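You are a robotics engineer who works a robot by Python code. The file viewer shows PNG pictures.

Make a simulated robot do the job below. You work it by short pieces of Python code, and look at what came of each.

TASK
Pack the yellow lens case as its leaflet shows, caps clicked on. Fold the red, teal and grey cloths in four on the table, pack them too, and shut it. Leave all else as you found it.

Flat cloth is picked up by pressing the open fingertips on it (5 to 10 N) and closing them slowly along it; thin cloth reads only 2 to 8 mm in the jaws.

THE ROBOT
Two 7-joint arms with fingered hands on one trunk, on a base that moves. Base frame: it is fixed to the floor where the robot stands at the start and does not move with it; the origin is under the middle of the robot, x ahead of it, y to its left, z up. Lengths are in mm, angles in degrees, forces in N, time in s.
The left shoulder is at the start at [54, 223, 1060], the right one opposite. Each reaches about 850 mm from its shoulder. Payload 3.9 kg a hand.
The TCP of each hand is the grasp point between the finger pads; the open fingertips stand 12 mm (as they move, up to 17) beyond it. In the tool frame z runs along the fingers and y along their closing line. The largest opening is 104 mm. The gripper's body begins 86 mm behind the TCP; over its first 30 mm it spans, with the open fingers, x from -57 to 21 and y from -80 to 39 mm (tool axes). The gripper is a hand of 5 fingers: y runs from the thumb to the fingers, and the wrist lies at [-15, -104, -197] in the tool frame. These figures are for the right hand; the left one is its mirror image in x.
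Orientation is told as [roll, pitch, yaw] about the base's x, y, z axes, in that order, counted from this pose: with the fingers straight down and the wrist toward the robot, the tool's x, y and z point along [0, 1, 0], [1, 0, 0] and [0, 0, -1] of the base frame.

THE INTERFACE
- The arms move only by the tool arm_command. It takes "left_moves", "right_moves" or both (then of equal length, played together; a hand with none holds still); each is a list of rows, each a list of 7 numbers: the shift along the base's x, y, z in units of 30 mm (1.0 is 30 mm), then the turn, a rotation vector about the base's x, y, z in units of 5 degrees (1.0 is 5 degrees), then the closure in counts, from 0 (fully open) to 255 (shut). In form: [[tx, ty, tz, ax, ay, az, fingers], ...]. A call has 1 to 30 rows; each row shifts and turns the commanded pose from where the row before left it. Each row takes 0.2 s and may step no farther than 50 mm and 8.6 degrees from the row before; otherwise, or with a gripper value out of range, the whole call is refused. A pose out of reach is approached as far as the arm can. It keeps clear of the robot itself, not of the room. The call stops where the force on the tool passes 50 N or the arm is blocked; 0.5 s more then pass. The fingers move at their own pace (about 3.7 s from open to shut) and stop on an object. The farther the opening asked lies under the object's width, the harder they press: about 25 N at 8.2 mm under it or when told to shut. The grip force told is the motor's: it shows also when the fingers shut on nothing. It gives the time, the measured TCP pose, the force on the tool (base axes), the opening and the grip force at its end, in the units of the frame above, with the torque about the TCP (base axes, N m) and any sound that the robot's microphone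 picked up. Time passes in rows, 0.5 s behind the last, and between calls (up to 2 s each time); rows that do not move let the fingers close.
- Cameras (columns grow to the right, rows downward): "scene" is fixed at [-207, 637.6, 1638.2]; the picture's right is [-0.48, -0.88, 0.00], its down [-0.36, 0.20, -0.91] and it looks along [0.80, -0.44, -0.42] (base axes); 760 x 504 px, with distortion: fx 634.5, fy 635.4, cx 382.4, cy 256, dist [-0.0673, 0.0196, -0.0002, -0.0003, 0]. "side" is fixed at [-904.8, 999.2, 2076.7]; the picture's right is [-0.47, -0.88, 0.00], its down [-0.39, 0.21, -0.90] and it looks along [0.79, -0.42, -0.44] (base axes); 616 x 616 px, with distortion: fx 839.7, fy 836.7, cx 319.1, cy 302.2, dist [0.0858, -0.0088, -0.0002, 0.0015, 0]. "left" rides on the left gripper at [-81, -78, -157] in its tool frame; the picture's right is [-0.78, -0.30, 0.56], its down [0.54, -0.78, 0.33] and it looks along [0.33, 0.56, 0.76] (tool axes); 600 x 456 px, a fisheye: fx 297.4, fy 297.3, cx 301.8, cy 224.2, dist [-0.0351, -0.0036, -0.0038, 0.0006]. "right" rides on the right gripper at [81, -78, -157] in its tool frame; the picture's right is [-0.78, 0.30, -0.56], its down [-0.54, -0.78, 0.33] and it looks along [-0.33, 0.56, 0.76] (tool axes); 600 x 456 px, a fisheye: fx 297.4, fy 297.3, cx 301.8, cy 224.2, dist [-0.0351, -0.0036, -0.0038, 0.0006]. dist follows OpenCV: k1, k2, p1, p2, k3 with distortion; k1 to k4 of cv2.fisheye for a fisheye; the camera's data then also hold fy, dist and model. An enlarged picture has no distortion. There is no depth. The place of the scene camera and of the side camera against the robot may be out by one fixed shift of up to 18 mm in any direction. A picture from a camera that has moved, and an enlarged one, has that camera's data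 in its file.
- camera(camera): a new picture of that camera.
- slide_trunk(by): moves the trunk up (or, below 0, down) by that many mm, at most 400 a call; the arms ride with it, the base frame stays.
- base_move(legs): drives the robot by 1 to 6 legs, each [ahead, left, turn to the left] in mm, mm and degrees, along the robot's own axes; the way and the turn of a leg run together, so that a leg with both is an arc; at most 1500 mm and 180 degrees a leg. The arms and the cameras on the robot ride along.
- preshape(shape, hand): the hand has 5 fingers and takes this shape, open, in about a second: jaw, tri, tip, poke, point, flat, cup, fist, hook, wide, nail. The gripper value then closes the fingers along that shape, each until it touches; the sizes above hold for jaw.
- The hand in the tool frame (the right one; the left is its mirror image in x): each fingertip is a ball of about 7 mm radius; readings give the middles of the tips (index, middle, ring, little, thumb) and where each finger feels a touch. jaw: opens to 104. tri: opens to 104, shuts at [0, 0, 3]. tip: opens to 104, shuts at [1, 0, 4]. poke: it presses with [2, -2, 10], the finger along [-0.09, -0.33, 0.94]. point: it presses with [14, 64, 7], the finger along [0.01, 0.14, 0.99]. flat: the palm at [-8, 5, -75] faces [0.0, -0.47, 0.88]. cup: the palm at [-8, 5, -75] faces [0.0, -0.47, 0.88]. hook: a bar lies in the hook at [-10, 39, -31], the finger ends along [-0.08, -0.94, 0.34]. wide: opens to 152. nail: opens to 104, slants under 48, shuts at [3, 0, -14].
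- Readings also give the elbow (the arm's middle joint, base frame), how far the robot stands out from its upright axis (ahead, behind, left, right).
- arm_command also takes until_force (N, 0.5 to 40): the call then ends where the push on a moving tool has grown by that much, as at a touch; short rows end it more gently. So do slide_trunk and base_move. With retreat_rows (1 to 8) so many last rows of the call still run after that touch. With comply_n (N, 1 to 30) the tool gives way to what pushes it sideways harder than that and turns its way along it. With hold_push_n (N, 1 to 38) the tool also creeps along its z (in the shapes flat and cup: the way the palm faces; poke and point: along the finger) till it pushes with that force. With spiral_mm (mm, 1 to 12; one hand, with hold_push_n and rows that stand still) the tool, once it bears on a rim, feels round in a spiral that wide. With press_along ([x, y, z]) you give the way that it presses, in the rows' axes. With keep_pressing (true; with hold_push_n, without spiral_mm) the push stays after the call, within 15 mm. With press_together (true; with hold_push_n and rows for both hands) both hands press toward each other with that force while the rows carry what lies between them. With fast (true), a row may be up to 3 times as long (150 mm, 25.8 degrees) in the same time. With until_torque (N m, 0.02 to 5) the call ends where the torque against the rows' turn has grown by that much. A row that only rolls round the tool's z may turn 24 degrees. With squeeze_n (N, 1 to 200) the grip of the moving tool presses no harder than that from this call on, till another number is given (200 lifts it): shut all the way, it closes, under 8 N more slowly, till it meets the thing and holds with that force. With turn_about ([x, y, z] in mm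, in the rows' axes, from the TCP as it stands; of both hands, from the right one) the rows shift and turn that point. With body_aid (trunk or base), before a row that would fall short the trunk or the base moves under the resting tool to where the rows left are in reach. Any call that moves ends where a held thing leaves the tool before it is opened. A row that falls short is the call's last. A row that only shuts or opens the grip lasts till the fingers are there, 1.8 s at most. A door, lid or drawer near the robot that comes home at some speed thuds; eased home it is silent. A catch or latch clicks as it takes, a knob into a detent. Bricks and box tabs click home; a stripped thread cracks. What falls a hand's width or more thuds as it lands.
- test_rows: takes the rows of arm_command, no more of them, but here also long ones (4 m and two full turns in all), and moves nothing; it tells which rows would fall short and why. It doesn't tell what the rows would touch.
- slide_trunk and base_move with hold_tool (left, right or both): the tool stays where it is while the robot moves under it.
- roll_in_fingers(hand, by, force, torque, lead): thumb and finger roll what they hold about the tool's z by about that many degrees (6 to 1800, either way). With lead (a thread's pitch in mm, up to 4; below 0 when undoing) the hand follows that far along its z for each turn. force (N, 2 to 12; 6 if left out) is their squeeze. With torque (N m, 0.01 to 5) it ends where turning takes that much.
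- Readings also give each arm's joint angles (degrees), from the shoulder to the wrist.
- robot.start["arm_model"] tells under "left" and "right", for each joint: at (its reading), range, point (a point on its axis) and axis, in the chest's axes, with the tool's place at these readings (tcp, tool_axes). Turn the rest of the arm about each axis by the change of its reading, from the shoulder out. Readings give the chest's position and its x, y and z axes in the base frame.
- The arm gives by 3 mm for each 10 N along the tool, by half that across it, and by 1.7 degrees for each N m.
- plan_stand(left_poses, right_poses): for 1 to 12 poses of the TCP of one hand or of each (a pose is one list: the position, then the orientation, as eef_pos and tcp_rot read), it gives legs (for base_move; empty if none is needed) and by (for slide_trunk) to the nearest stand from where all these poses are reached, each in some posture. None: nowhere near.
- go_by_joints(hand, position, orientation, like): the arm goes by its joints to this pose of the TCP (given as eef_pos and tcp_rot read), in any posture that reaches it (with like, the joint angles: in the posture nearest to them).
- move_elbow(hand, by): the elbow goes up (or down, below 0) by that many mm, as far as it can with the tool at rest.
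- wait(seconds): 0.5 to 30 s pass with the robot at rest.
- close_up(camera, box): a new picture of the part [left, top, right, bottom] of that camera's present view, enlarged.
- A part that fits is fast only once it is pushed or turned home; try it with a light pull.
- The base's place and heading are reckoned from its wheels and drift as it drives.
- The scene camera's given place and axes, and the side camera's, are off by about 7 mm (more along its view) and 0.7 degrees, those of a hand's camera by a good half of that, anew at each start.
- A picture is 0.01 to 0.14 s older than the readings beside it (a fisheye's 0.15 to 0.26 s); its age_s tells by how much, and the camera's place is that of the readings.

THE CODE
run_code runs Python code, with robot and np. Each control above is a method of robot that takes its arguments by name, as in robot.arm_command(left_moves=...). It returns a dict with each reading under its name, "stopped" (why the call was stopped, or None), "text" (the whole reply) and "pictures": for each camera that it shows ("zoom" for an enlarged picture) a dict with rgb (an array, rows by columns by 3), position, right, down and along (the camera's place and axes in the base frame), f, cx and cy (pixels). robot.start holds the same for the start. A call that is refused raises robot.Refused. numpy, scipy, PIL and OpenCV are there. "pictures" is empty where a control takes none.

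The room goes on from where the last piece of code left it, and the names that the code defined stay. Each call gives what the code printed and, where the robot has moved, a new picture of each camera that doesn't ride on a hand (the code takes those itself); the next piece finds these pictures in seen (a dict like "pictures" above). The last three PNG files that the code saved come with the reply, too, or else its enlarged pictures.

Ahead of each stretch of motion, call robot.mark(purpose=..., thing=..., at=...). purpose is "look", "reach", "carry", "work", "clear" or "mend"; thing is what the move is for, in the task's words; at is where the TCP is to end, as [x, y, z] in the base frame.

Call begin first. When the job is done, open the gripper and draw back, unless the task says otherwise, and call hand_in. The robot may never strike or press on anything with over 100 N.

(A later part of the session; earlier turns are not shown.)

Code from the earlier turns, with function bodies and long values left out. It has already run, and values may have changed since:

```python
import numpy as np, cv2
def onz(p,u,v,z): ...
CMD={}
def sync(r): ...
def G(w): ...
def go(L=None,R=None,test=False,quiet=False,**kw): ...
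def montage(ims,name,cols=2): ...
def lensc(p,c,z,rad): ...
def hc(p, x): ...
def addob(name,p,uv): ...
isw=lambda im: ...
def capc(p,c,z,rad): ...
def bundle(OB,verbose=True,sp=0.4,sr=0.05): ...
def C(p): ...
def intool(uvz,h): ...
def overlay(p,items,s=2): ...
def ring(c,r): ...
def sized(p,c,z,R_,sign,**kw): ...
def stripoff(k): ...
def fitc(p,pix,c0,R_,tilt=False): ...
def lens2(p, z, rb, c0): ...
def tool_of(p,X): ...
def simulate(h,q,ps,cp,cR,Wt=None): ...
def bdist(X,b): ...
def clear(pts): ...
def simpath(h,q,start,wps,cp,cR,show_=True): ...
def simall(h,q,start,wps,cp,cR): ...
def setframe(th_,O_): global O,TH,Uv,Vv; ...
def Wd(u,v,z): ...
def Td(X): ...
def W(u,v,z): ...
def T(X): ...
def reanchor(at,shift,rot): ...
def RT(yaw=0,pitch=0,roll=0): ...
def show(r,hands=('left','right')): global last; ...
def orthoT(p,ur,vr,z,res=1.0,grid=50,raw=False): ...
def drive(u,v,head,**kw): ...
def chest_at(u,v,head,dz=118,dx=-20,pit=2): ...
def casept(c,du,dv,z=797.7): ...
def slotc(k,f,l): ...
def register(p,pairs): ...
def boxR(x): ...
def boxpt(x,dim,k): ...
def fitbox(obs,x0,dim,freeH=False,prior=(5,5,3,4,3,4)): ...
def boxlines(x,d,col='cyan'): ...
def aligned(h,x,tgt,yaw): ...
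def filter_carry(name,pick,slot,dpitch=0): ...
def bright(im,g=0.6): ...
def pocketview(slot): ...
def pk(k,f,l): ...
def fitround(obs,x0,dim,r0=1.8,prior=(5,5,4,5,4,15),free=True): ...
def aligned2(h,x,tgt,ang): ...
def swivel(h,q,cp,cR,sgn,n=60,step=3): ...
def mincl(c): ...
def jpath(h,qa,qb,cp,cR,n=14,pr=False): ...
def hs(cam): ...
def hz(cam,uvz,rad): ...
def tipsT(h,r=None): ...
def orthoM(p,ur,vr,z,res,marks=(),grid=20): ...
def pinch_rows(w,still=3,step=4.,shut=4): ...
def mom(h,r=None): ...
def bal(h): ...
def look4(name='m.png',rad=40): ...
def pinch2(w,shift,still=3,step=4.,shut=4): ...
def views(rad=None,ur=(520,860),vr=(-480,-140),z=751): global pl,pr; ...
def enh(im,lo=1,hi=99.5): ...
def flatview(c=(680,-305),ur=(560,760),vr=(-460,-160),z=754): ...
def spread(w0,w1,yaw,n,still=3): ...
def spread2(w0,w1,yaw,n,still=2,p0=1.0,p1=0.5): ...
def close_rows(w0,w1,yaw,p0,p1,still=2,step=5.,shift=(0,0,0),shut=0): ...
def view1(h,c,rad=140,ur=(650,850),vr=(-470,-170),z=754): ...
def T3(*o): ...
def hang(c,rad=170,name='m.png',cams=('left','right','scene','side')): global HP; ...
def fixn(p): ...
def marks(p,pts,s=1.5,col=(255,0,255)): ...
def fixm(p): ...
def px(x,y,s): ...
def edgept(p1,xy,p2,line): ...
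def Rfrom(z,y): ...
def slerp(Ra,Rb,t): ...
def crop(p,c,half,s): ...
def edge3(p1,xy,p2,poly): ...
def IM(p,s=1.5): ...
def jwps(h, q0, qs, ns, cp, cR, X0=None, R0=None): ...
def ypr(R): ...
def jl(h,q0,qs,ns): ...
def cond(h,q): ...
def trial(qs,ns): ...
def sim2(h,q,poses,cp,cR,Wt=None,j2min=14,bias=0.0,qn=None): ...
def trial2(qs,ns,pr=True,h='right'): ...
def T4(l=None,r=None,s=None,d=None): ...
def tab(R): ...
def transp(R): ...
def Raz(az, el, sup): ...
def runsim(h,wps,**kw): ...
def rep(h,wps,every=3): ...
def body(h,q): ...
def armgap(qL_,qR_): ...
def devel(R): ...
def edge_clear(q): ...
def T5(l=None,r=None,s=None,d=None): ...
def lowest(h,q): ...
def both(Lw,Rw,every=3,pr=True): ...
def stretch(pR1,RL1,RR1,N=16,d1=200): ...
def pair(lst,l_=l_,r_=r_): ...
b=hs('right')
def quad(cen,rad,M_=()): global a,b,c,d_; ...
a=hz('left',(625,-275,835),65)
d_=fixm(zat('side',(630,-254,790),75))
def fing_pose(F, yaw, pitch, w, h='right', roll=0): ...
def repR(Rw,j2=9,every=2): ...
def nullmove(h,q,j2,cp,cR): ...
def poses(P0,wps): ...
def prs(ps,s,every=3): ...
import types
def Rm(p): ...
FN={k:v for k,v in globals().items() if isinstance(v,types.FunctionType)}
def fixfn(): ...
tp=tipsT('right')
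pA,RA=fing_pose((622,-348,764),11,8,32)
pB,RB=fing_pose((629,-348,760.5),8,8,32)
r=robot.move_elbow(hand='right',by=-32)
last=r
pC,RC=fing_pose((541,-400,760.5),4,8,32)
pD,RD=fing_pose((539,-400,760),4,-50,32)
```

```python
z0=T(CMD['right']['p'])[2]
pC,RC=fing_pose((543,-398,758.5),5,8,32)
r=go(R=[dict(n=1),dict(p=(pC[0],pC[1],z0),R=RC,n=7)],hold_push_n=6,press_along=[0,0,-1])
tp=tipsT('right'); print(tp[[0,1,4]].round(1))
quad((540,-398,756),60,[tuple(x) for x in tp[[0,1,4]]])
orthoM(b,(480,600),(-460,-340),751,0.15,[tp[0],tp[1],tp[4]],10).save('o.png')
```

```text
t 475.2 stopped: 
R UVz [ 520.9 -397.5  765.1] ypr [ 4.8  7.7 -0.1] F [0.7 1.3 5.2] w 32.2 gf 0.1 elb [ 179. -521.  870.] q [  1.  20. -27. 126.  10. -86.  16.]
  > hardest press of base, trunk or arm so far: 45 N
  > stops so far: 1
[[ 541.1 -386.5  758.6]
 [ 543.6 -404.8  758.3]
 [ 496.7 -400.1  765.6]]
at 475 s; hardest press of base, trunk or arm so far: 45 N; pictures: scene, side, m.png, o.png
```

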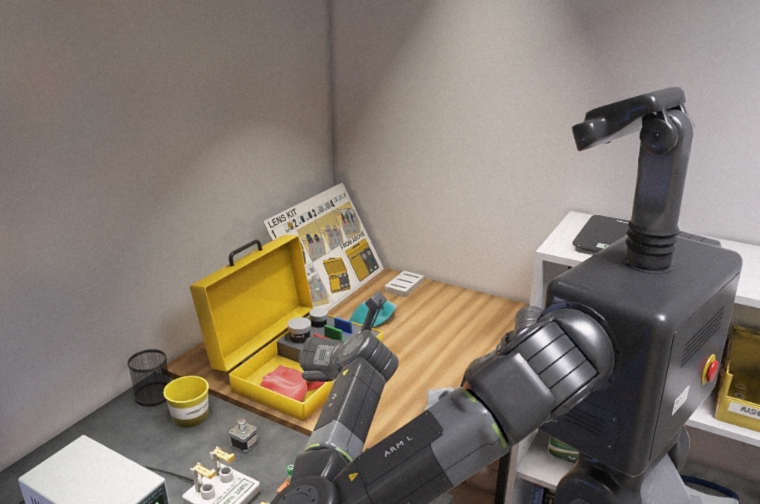

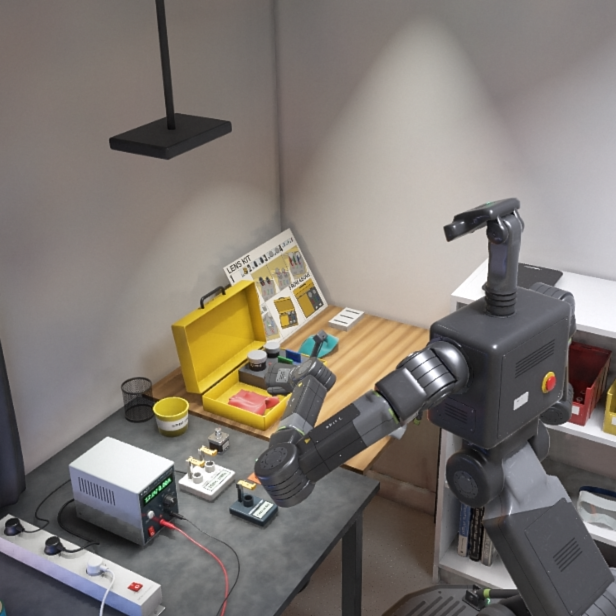

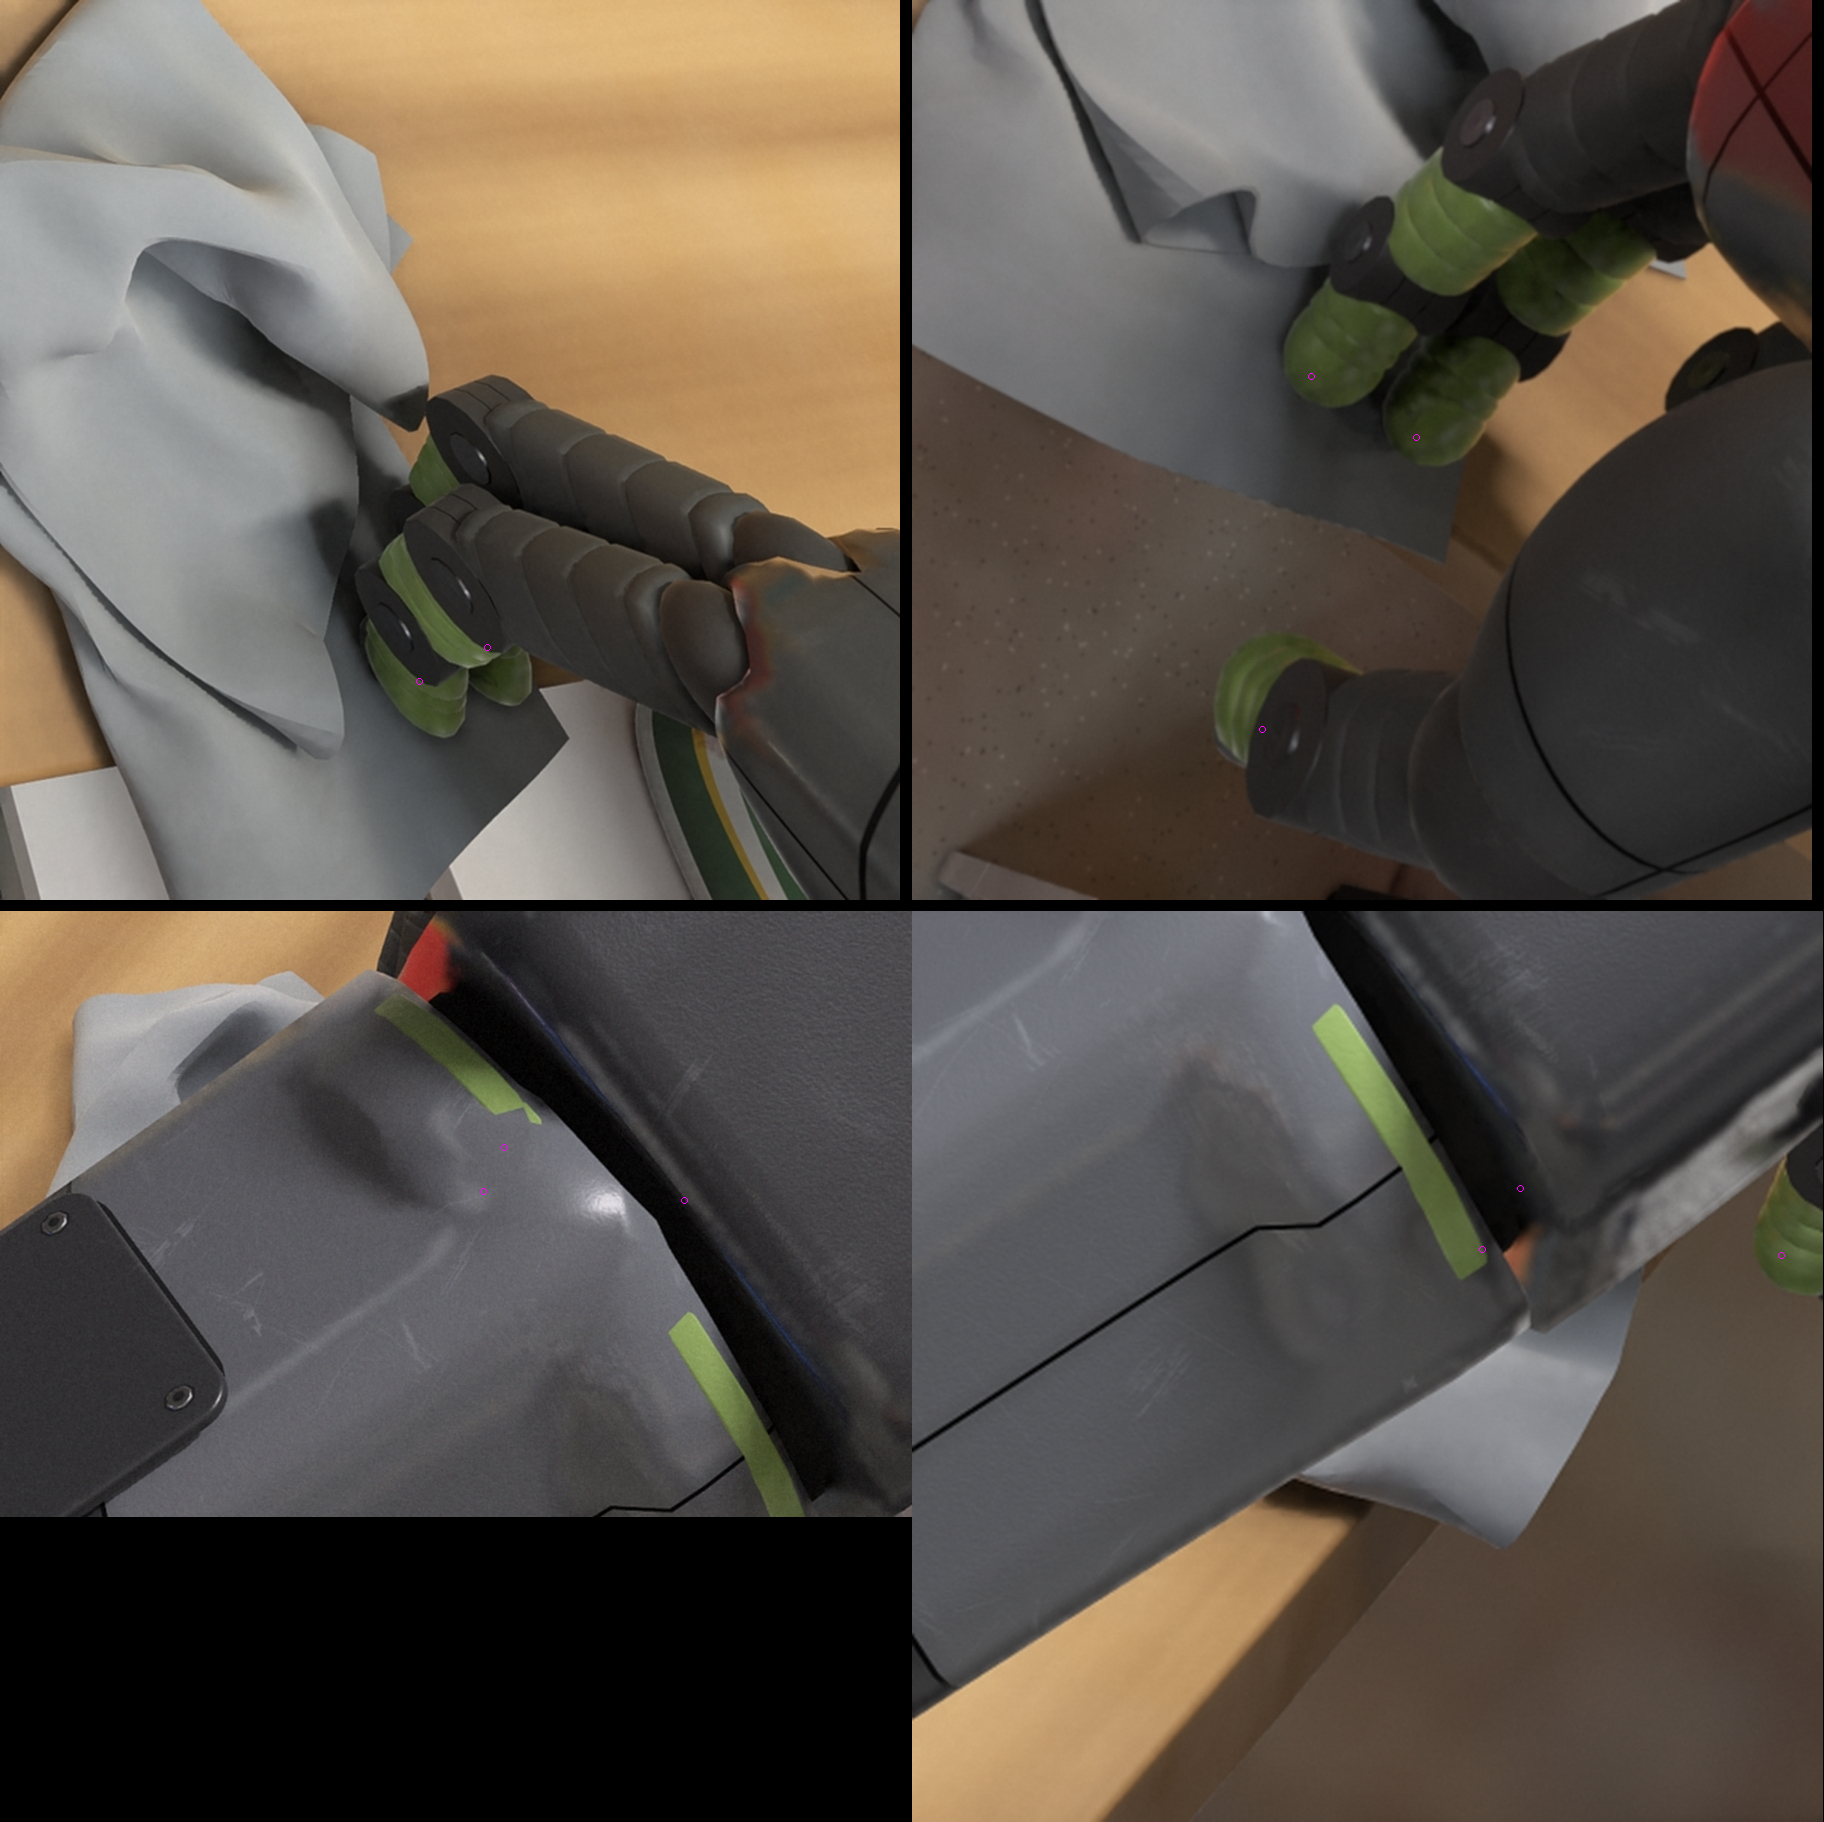

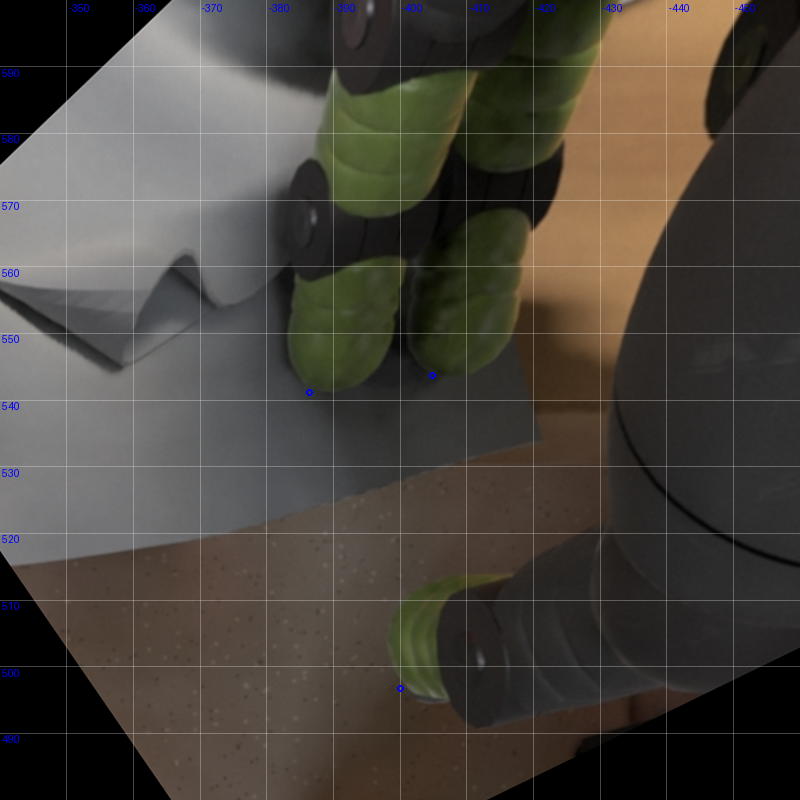

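```python
print('corner',T5(l=(568,738),r=(1444,562)))
for xy in [(120,767),(5,786),(545,688),(585,681)]: print('edge L',onz(a,*px(xy[0],xy[1],1.5),750).round(1))
for xy in [(1460,510),(1500,558)]: print('edge R',onz(b,*px(xy[0]-912,xy[1],1.5),750).round(1))
for xy in [(1370,1515),(1100,1815)]: print('edge side',onz(d_,*px(xy[0]-912,xy[1]-912,1.48),750).round(1))
poly=[px(*p,1.5) for p in [(568,738),(520,790),(450,865),(425,899)]]
for xy in [(1350,527),(1280,503),(1200,478),(1140,458)]: print(edge3(b,px(xy[0]-912,xy[1],1.5),a,poly))
```

```text
corner (array([ 531.7, -417.3,  755.6]), [1.2, 1.2])
edge L [629.2  -2.6 750. ]
edge L [616.3  18.2 750. ]
edge L [681.6 -85.2 750. ]
edge L [686.8 -93.5 750. ]
edge R [687.6 -81.7 750. ]
edge R [690.7 -91.  750. ]
edge side [626.9  -8.6 750. ]
edge side [581.   65.7 750. ]
(array([ 527.9, -402.9,  756. ]), 0.0)
(array([ 524.9, -392.3,  756.1]), 0.1)
(array([ 521.2, -381. ,  755.6]), 0.1)
(array([ 518.6, -372.4,  756.1]), 0.0)
at 475 s; hardest press of base, trunk or arm so far: 45 N; pictures: none, as the robot has not moved
```

```python
Rw=[]
N=8
for i in range(1,N+1):
    t=i/N; F_=(542.3+8.5*min(1,t*1.5),-395.6-1.4*t,758.5+4.5*min(1,t*4)-(2.5 if i==N else 0))
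    p_,R_=fing_pose(F_,5+3*t,8-58*t,32); Rw.append(dict(p=p_,R=R_,n=1))
repR(Rw)
r=go(R=Rw)
tp=tipsT('right'); print(tp[[0,1,4]].round(1))
quad((540,-398,750),60,[tuple(x) for x in tp[[0,1,4]]])
```

```text
1 [ 522 -396  764] q [ -9  24 -26 129   5 -65  16] elb [ 121 -525  880] shelf 50 err 0.00 gap 301
3 [ 526 -396  758] q [-19  25 -23 126  -3 -39  18] elb [  71 -519  895] shelf 56 err 0.00 gap 319
5 [ 530 -397  753] q [-26  21 -19 118  -9 -13  19] elb [  40 -493  901] shelf 82 err 0.00 gap 326
7 [ 533 -397  745] q [-28  15 -15 106 -12  14  17] elb [  35 -459  897] shelf 116 err 0.00 gap 326
t 478.4 stopped: 
R UVz [ 532.8 -397.2  743.2] ypr [  8.1 -49.7  -0.1] F [0.  0.4 0.7] w 32.5 gf 0.0 elb [  36. -460.  898.] q [-28.  16. -14. 106. -12.  14.  17.]
  > hardest press of base, trunk or arm so far: 45 N
  > stops so far: 1
[[ 549.  -385.9  757.6]
 [ 551.5 -403.9  758.1]
 [ 519.5 -399.7  722.9]]
at 478 s; hardest press of base, trunk or arm so far: 45 N; pictures: scene, side, m.png
```

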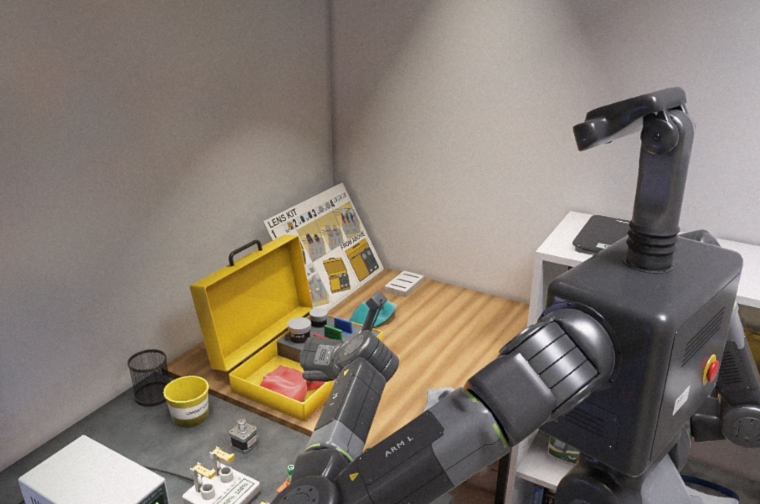

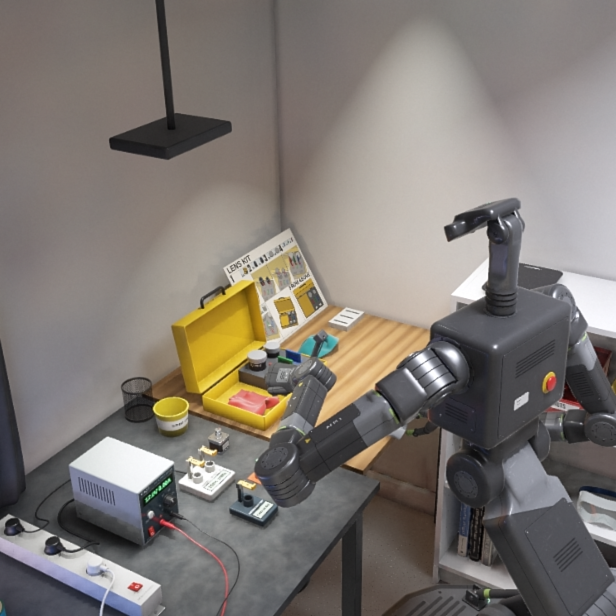

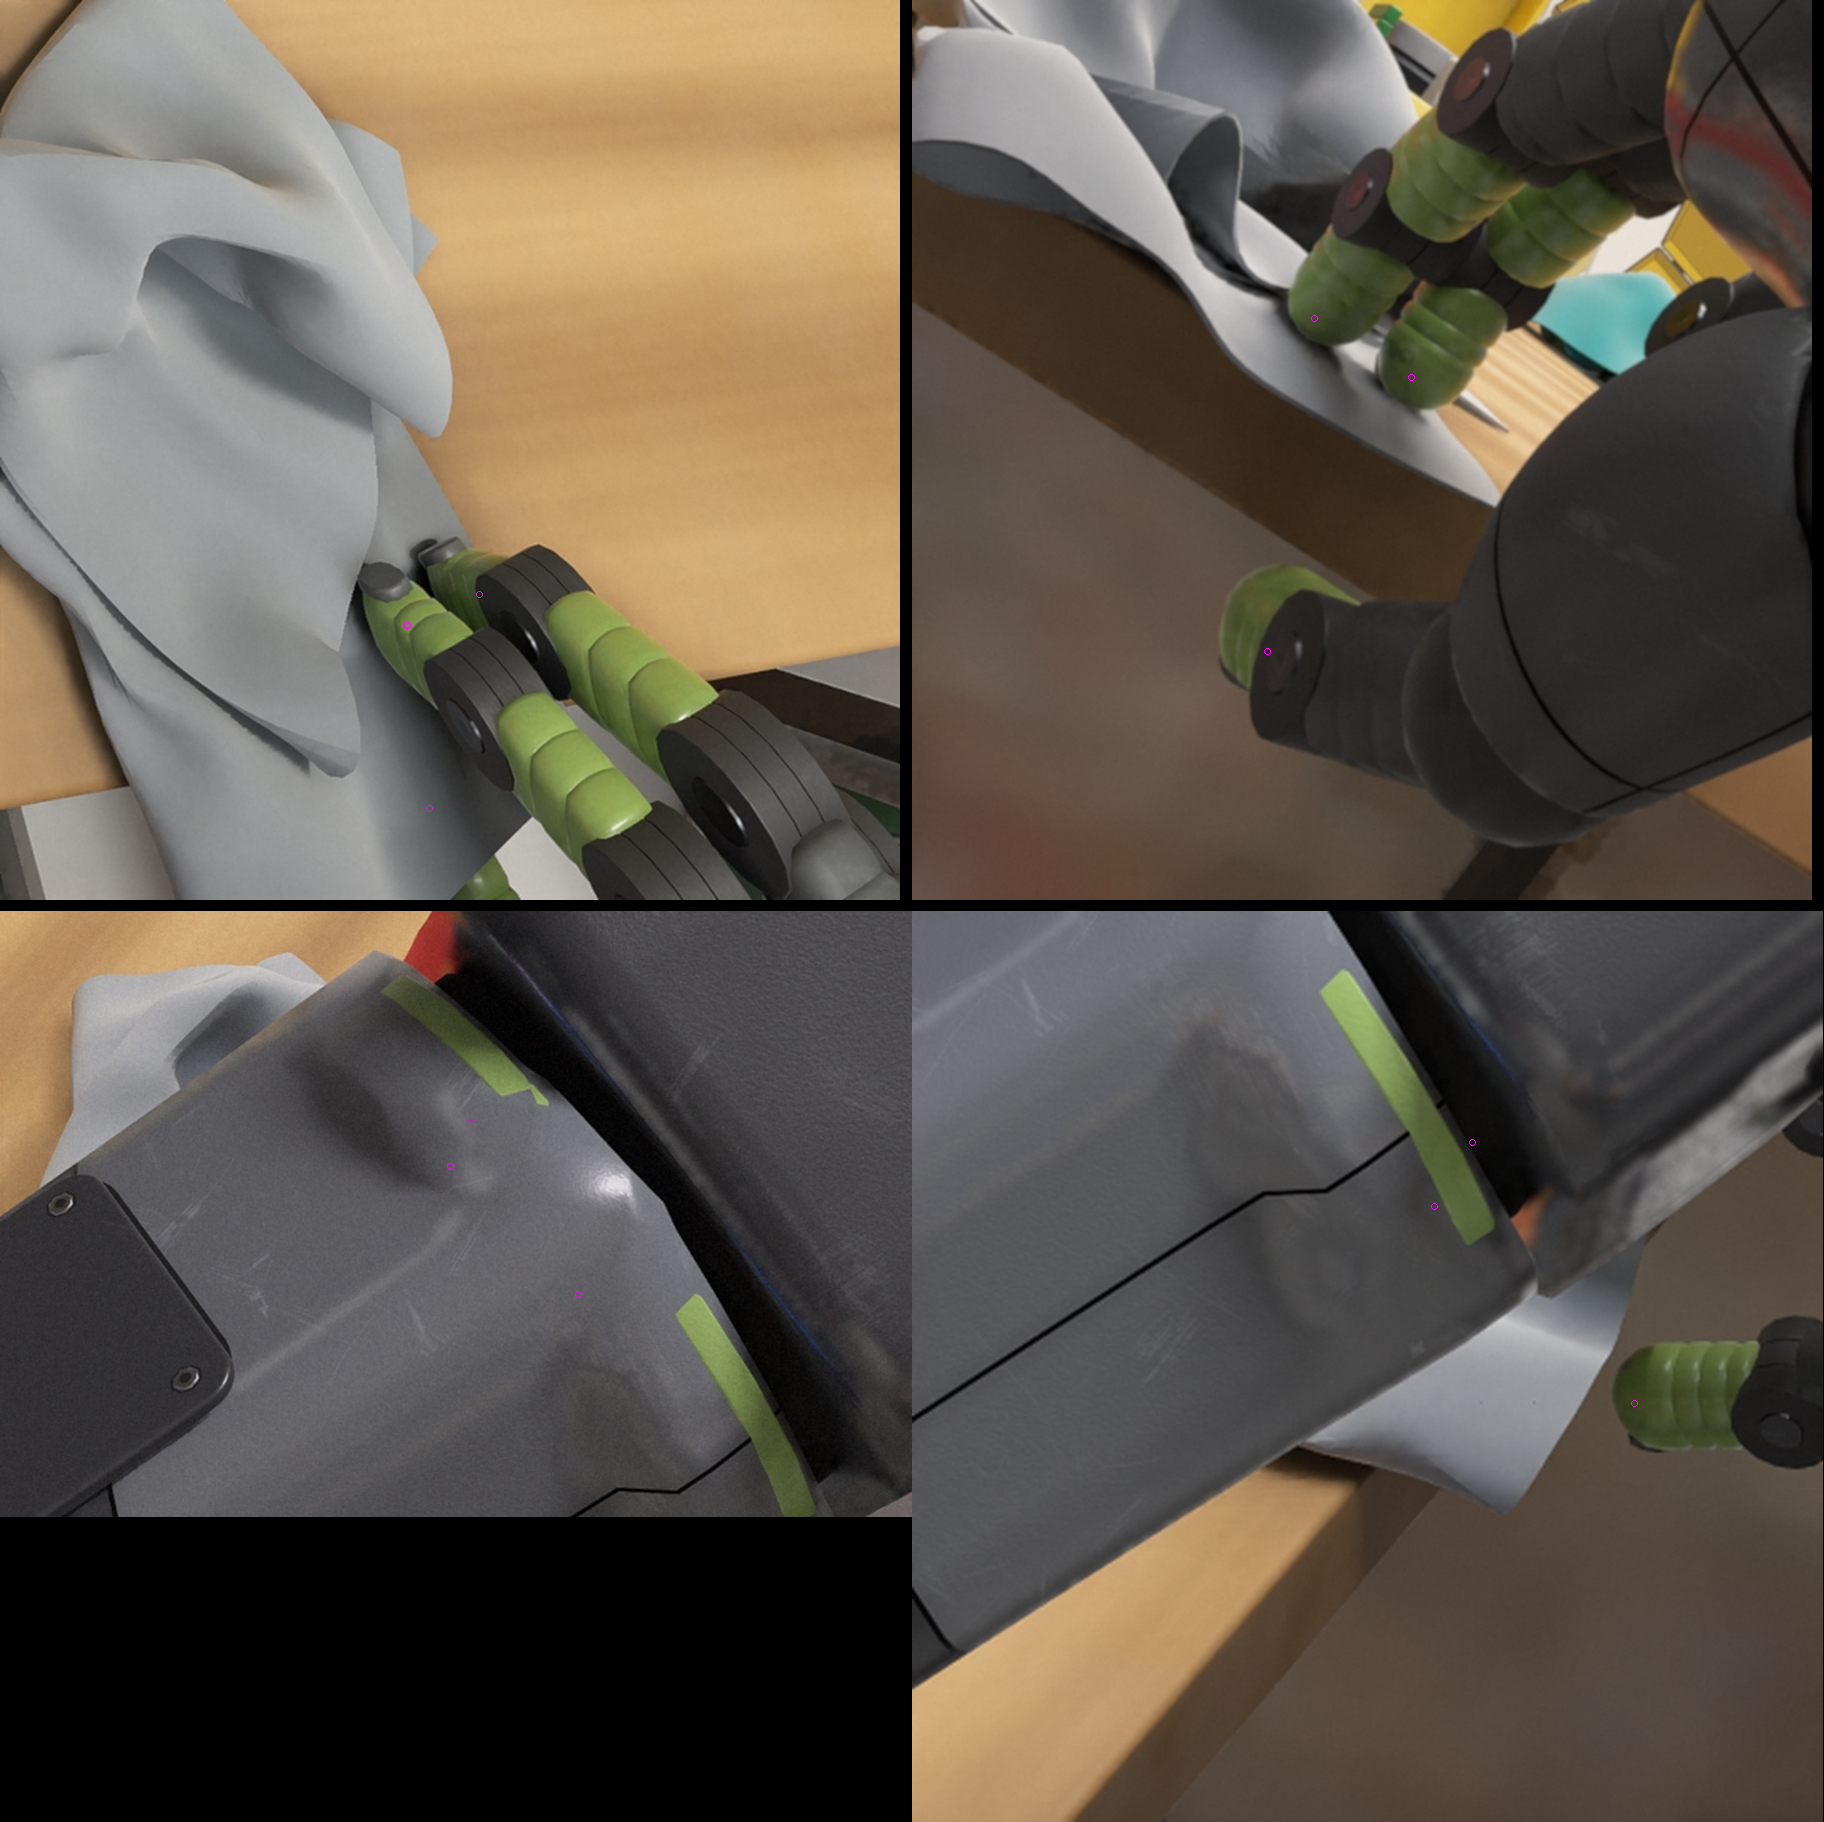

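```python
z0=T(CMD['right']['p'])
r=go(R=[dict(n=2),dict(d=(-12,-1,0),n=3)],hold_push_n=4,press_along=[0,0,-1])
tp=tipsT('right'); print(tp[[0,1,4]].round(1))
b1=hz('right',(535,-398,750),50)
yv=Td(CMD['right']['R'][:,1]); p0_=T(CMD['right']['p'])+np.array([0,0,1.0])
Rw=[dict(p=tuple(p0_+yv*(32-w)/2),g=G(w),n=1) for w in (27,22,17,12)]
Rw+=[dict(p=tuple(p0_+yv*s_),g=255,n=1) for s_ in (13,16,19,22)]+[dict(n=2,g=255)]
r=go(R=Rw)
tp=tipsT('right'); print(tp[[0,1,4]].round(1))
quad((535,-398,755),55,[])
IM(b1,1.2).save('o.png')
```

```text
t 479.9 stopped: 
R UVz [ 521.2 -398.4  741.3] ypr [  8.1 -49.8  -0.1] F [1.  0.7 3.7] w 33.6 gf 0.0 elb [  27. -458.  903.] q [-30.  16. -14. 107. -12.  16.  17.]
  > hardest press of base, trunk or arm so far: 45 N
  > stops so far: 1
[[ 538.4 -386.2  757. ]
 [ 541.3 -404.8  757.3]
 [ 507.9 -400.9  721. ]]
t 483.6 stopped: 
R UVz [ 532.9 -397.3  758.2] ypr [  8.  -49.6  -0.1] F [-4.6  0.   2.9] w 0.0 gf 5.4 elb [  33. -464.  900.] q [-29.  16. -15. 110. -12.  11.  17.]
  > right_touch: [-, -, -, -, [-0.9, -6.6, 9.1]]
  > hardest press of base, trunk or arm so far: 45 N
  > stops so far: 1
[[ 535.  -387.7  756.3]
 [ 539.5 -405.5  757.3]
 [ 529.1 -397.8  747.7]]
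at 484 s; hardest press of base, trunk or arm so far: 45 N; pictures: scene, side, m.png, o.png
```

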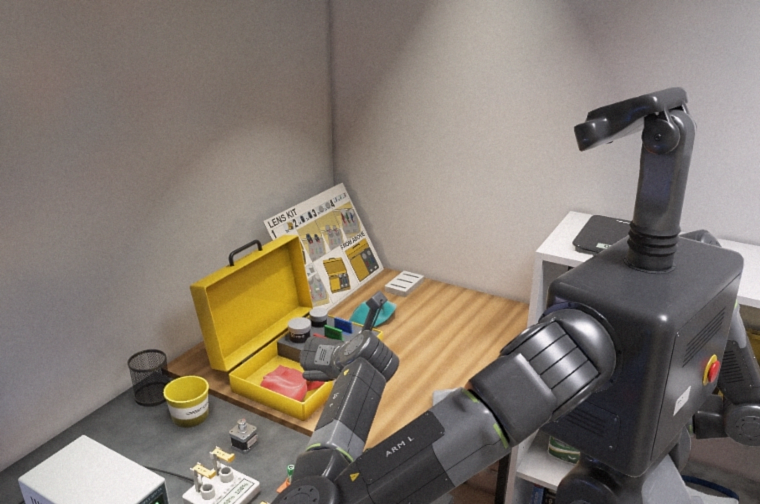

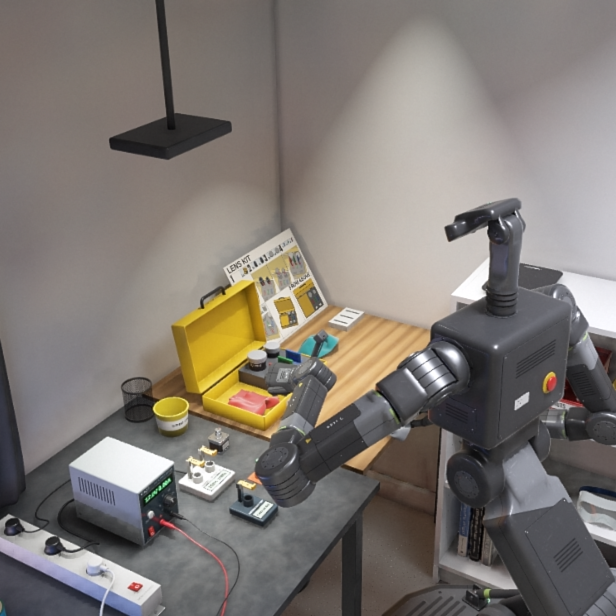

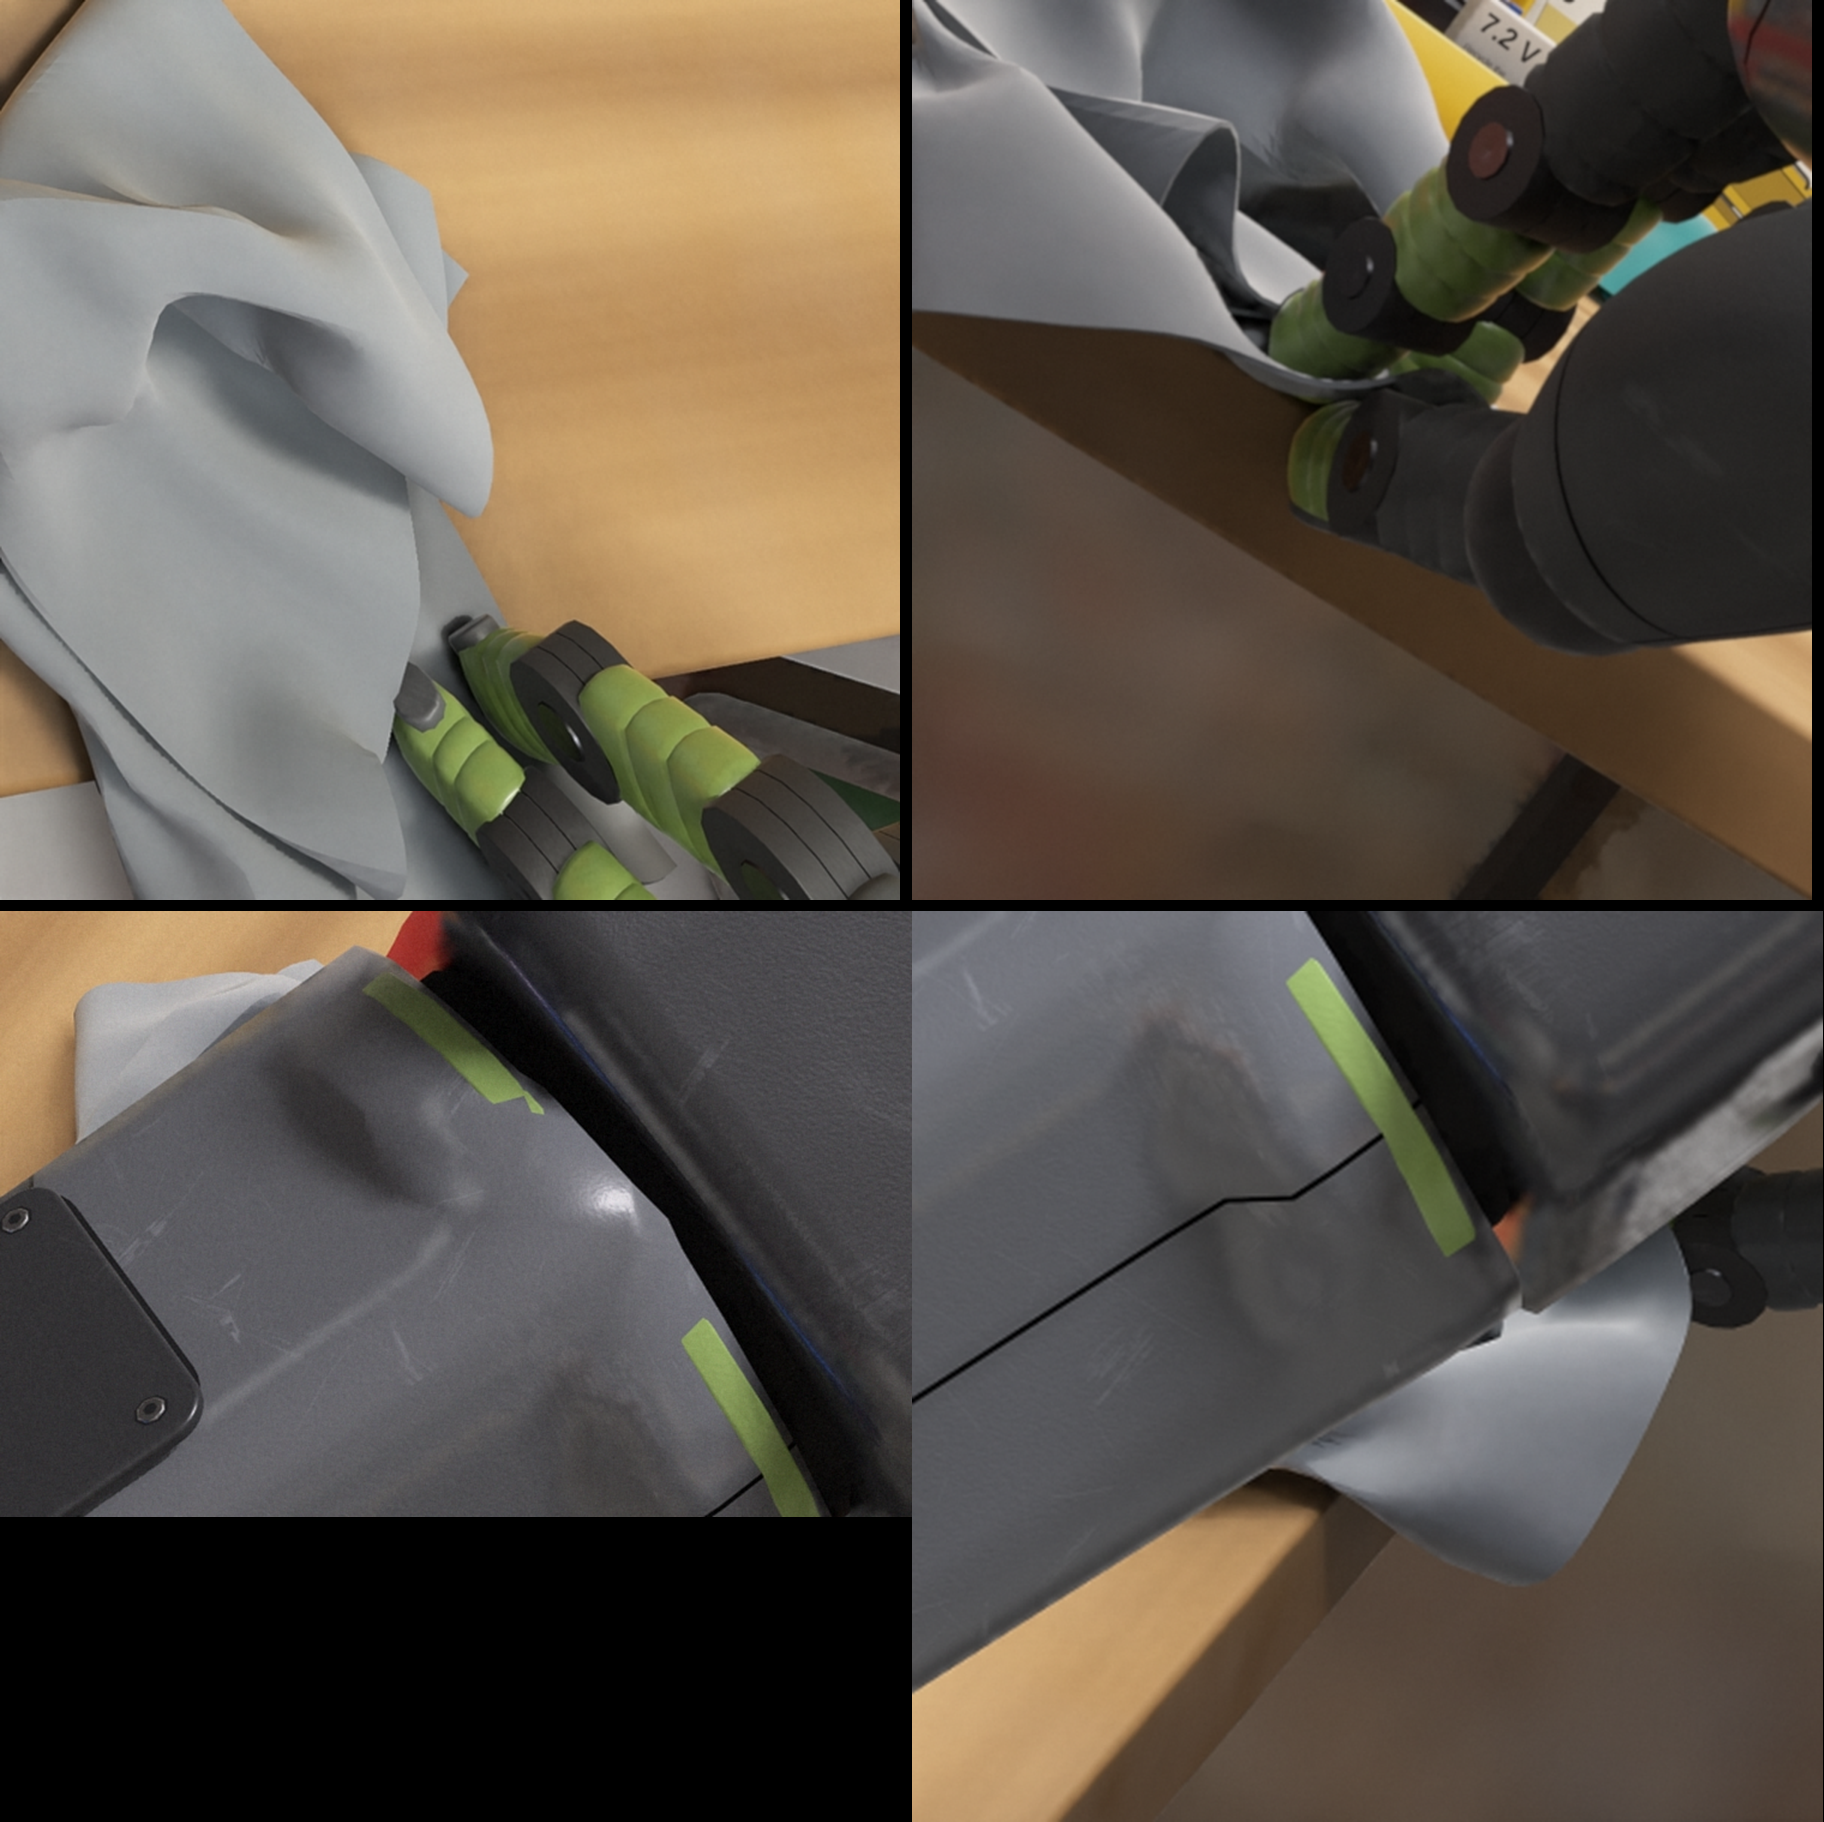

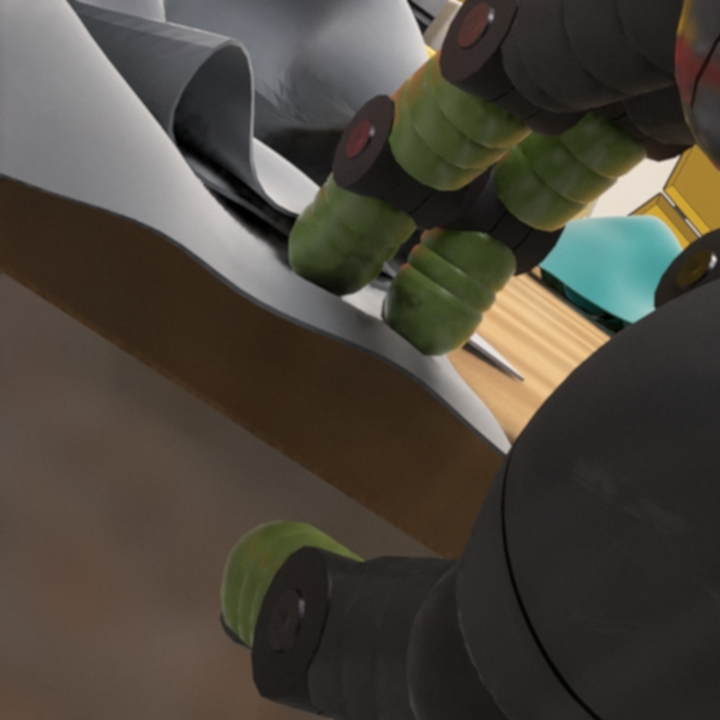

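```python
Rw=[dict(p=(529,-397,762),n=2,g=255),dict(p=(530,-398,790),n=3)]
r=go(R=Rw)
print(last['right_fingertips'])
b1=hz('right',(530,-398,790),55)
Rw=[dict(p=(565,-405,880),R=RT(4,-45),n=5),dict(p=(680,-428,1005),R=RT(-15,-37,-10),n=8),dict(p=(765,-435,1090),R=RT(-30,-28,-18),n=8)]
repR(Rw,j2=9); repR(Rw,j2=-25,every=7)
IM(b1,1.2).save('o.png')
```

```text
t 485.1 stopped: 
R UVz [ 529.6 -398.   788.4] ypr [  8.1 -49.6  -0.1] F [-0.2  0.8  0.7] w 0.0 gf 8.6 elb [  23. -472.  908.] q [-31.  18. -14. 117. -11.   7.  18.]
  > hardest press of base, trunk or arm so far: 45 N
  > stops so far: 1
[[9.2, 2.2, 4.1], [-8.5, 3.8, 3.8], [-25.3, -4.6, -65.0], [-37.1, -6.4, -69.4], [-1.4, -7.1, 2.5]]
1 [ 544 -401  826] q [-28  19 -15 124 -10  -5  19] elb [  31 -479  902] shelf 96 err 0.00 gap 296
3 [ 558 -404  862] q [-25  20 -16 131  -9 -17  19] elb [  48 -488  895] shelf 87 err 0.00 gap 278
5 [ 579 -408  896] q [-18  16 -18 135 -11 -31  18] elb [  82 -476  878] shelf 99 err 0.00 gap 261
7 [ 608 -414  927] q [-10   9 -20 137 -16 -46  16] elb [ 136 -447  859] shelf 128 err 0.00 gap 247
9 [ 637 -419  958] q [  3   9 -27 135 -25 -63  22] elb [ 208 -464  857] shelf 111 err 0.00 gap 203
11 [ 666 -425  989] q [ 18   9 -34 131 -29 -78  27] elb [ 283 -482  872] shelf 93 err 0.00 gap 161
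13 [ 691 -429 1016] q [ 30   9 -39 125 -29 -90  31] elb [ 347 -498  903] shelf 77 err 0.00 gap 130
15 [ 712 -431 1037] q [  42    9  -43  118  -26 -100   35] elb [ 396 -510  941] shelf 65 err 0.00 gap 112
17 [ 733 -432 1058] q [  53    9  -48  110  -21 -107   40] elb [ 437 -519  987] shelf 56 err 0.00 gap 108
19 [ 754 -434 1079] q [  65    9  -54  101  -12 -113   47] elb [ 469 -527 1042] shelf 48 err 0.00 gap 118
20 [ 765 -435 1090] q [  71    9  -58   96   -7 -114   51] elb [ 482 -529 1074] shelf 49 err 0.00 gap 128
6 [ 594 -411  911] q [-14  12 -19 136 -13 -39  16] elb [ 107 -460  867] shelf 115 err 0.00 gap 253
13 [ 691 -429 1016] q [ 17 -14 -23 125 -38 -75   8] elb [ 313 -361  881] shelf 187 err 0.00 gap 130
20 [ 765 -435 1090] q [ 46 -22 -20  96 -54 -92  13] elb [ 442 -349  978] shelf 197 err 0.00 gap 128
at 486 s; hardest press of base, trunk or arm so far: 45 N; pictures: scene, side, o.png
```

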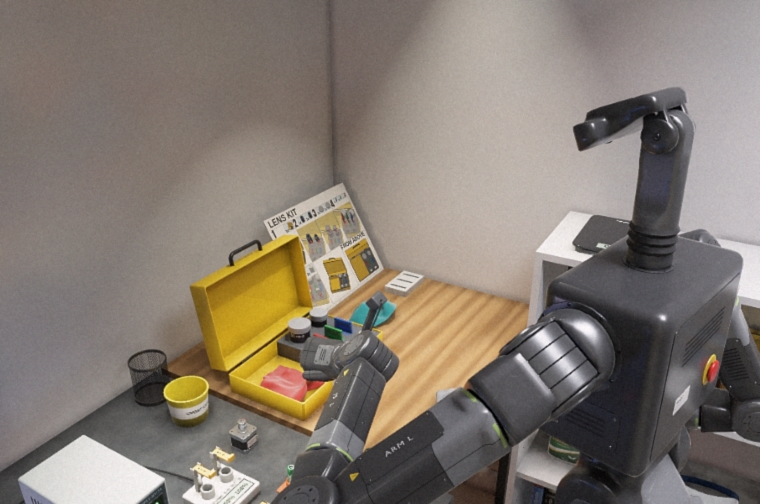

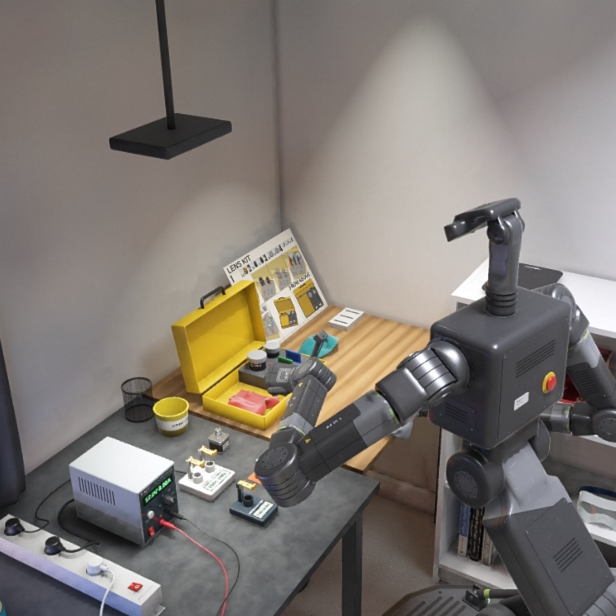

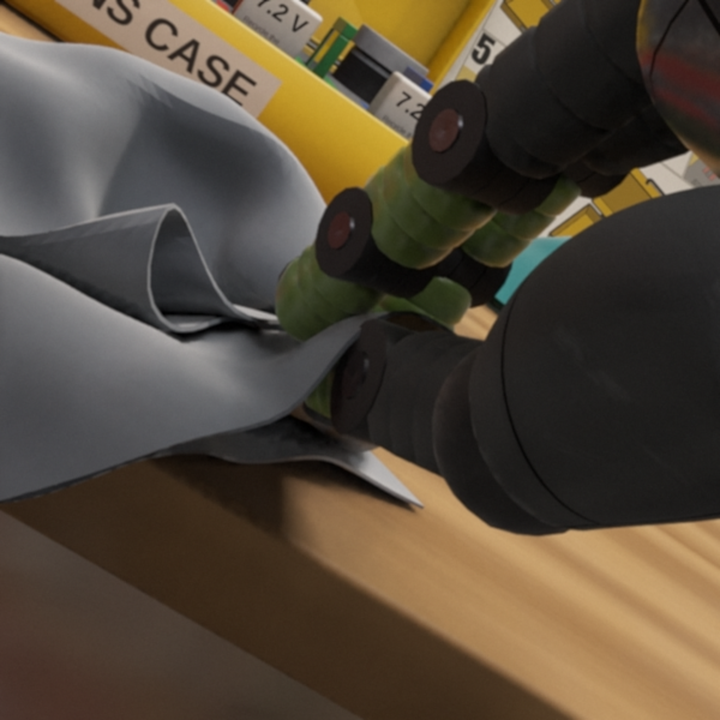

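```python
robot.mark(purpose='mend',thing='grey cloth',at=[float(x) for x in W(765,-435,1090)])
r=go(R=Rw)
r=robot.wait(seconds=2); last=r; sync(r)
print(last['right_fingertips'])
quad((750,-420,930),200,[])
```

```text
t 491.3 stopped: 
R UVz [ 765.3 -435.4 1088. ] ypr [-30.1 -27.9 -17.6] F [-0.1  0.9  0.8] w 0.0 gf 8.7 elb [ 471. -470. 1010.] q [  58.   -1.  -41.   97.  -28. -109.   32.]
  > hardest press of base, trunk or arm so far: 45 N
  > stops so far: 1
[[9.2, 2.2, 4.1], [-7.6, 3.6, 5.6], [-24.8, -4.1, -65.9], [-37.3, -4.4, -70.8], [-0.8, -6.3, 2.6]]
at 494 s; hardest press of base, trunk or arm so far: 45 N; pictures: scene, side, m.png
```

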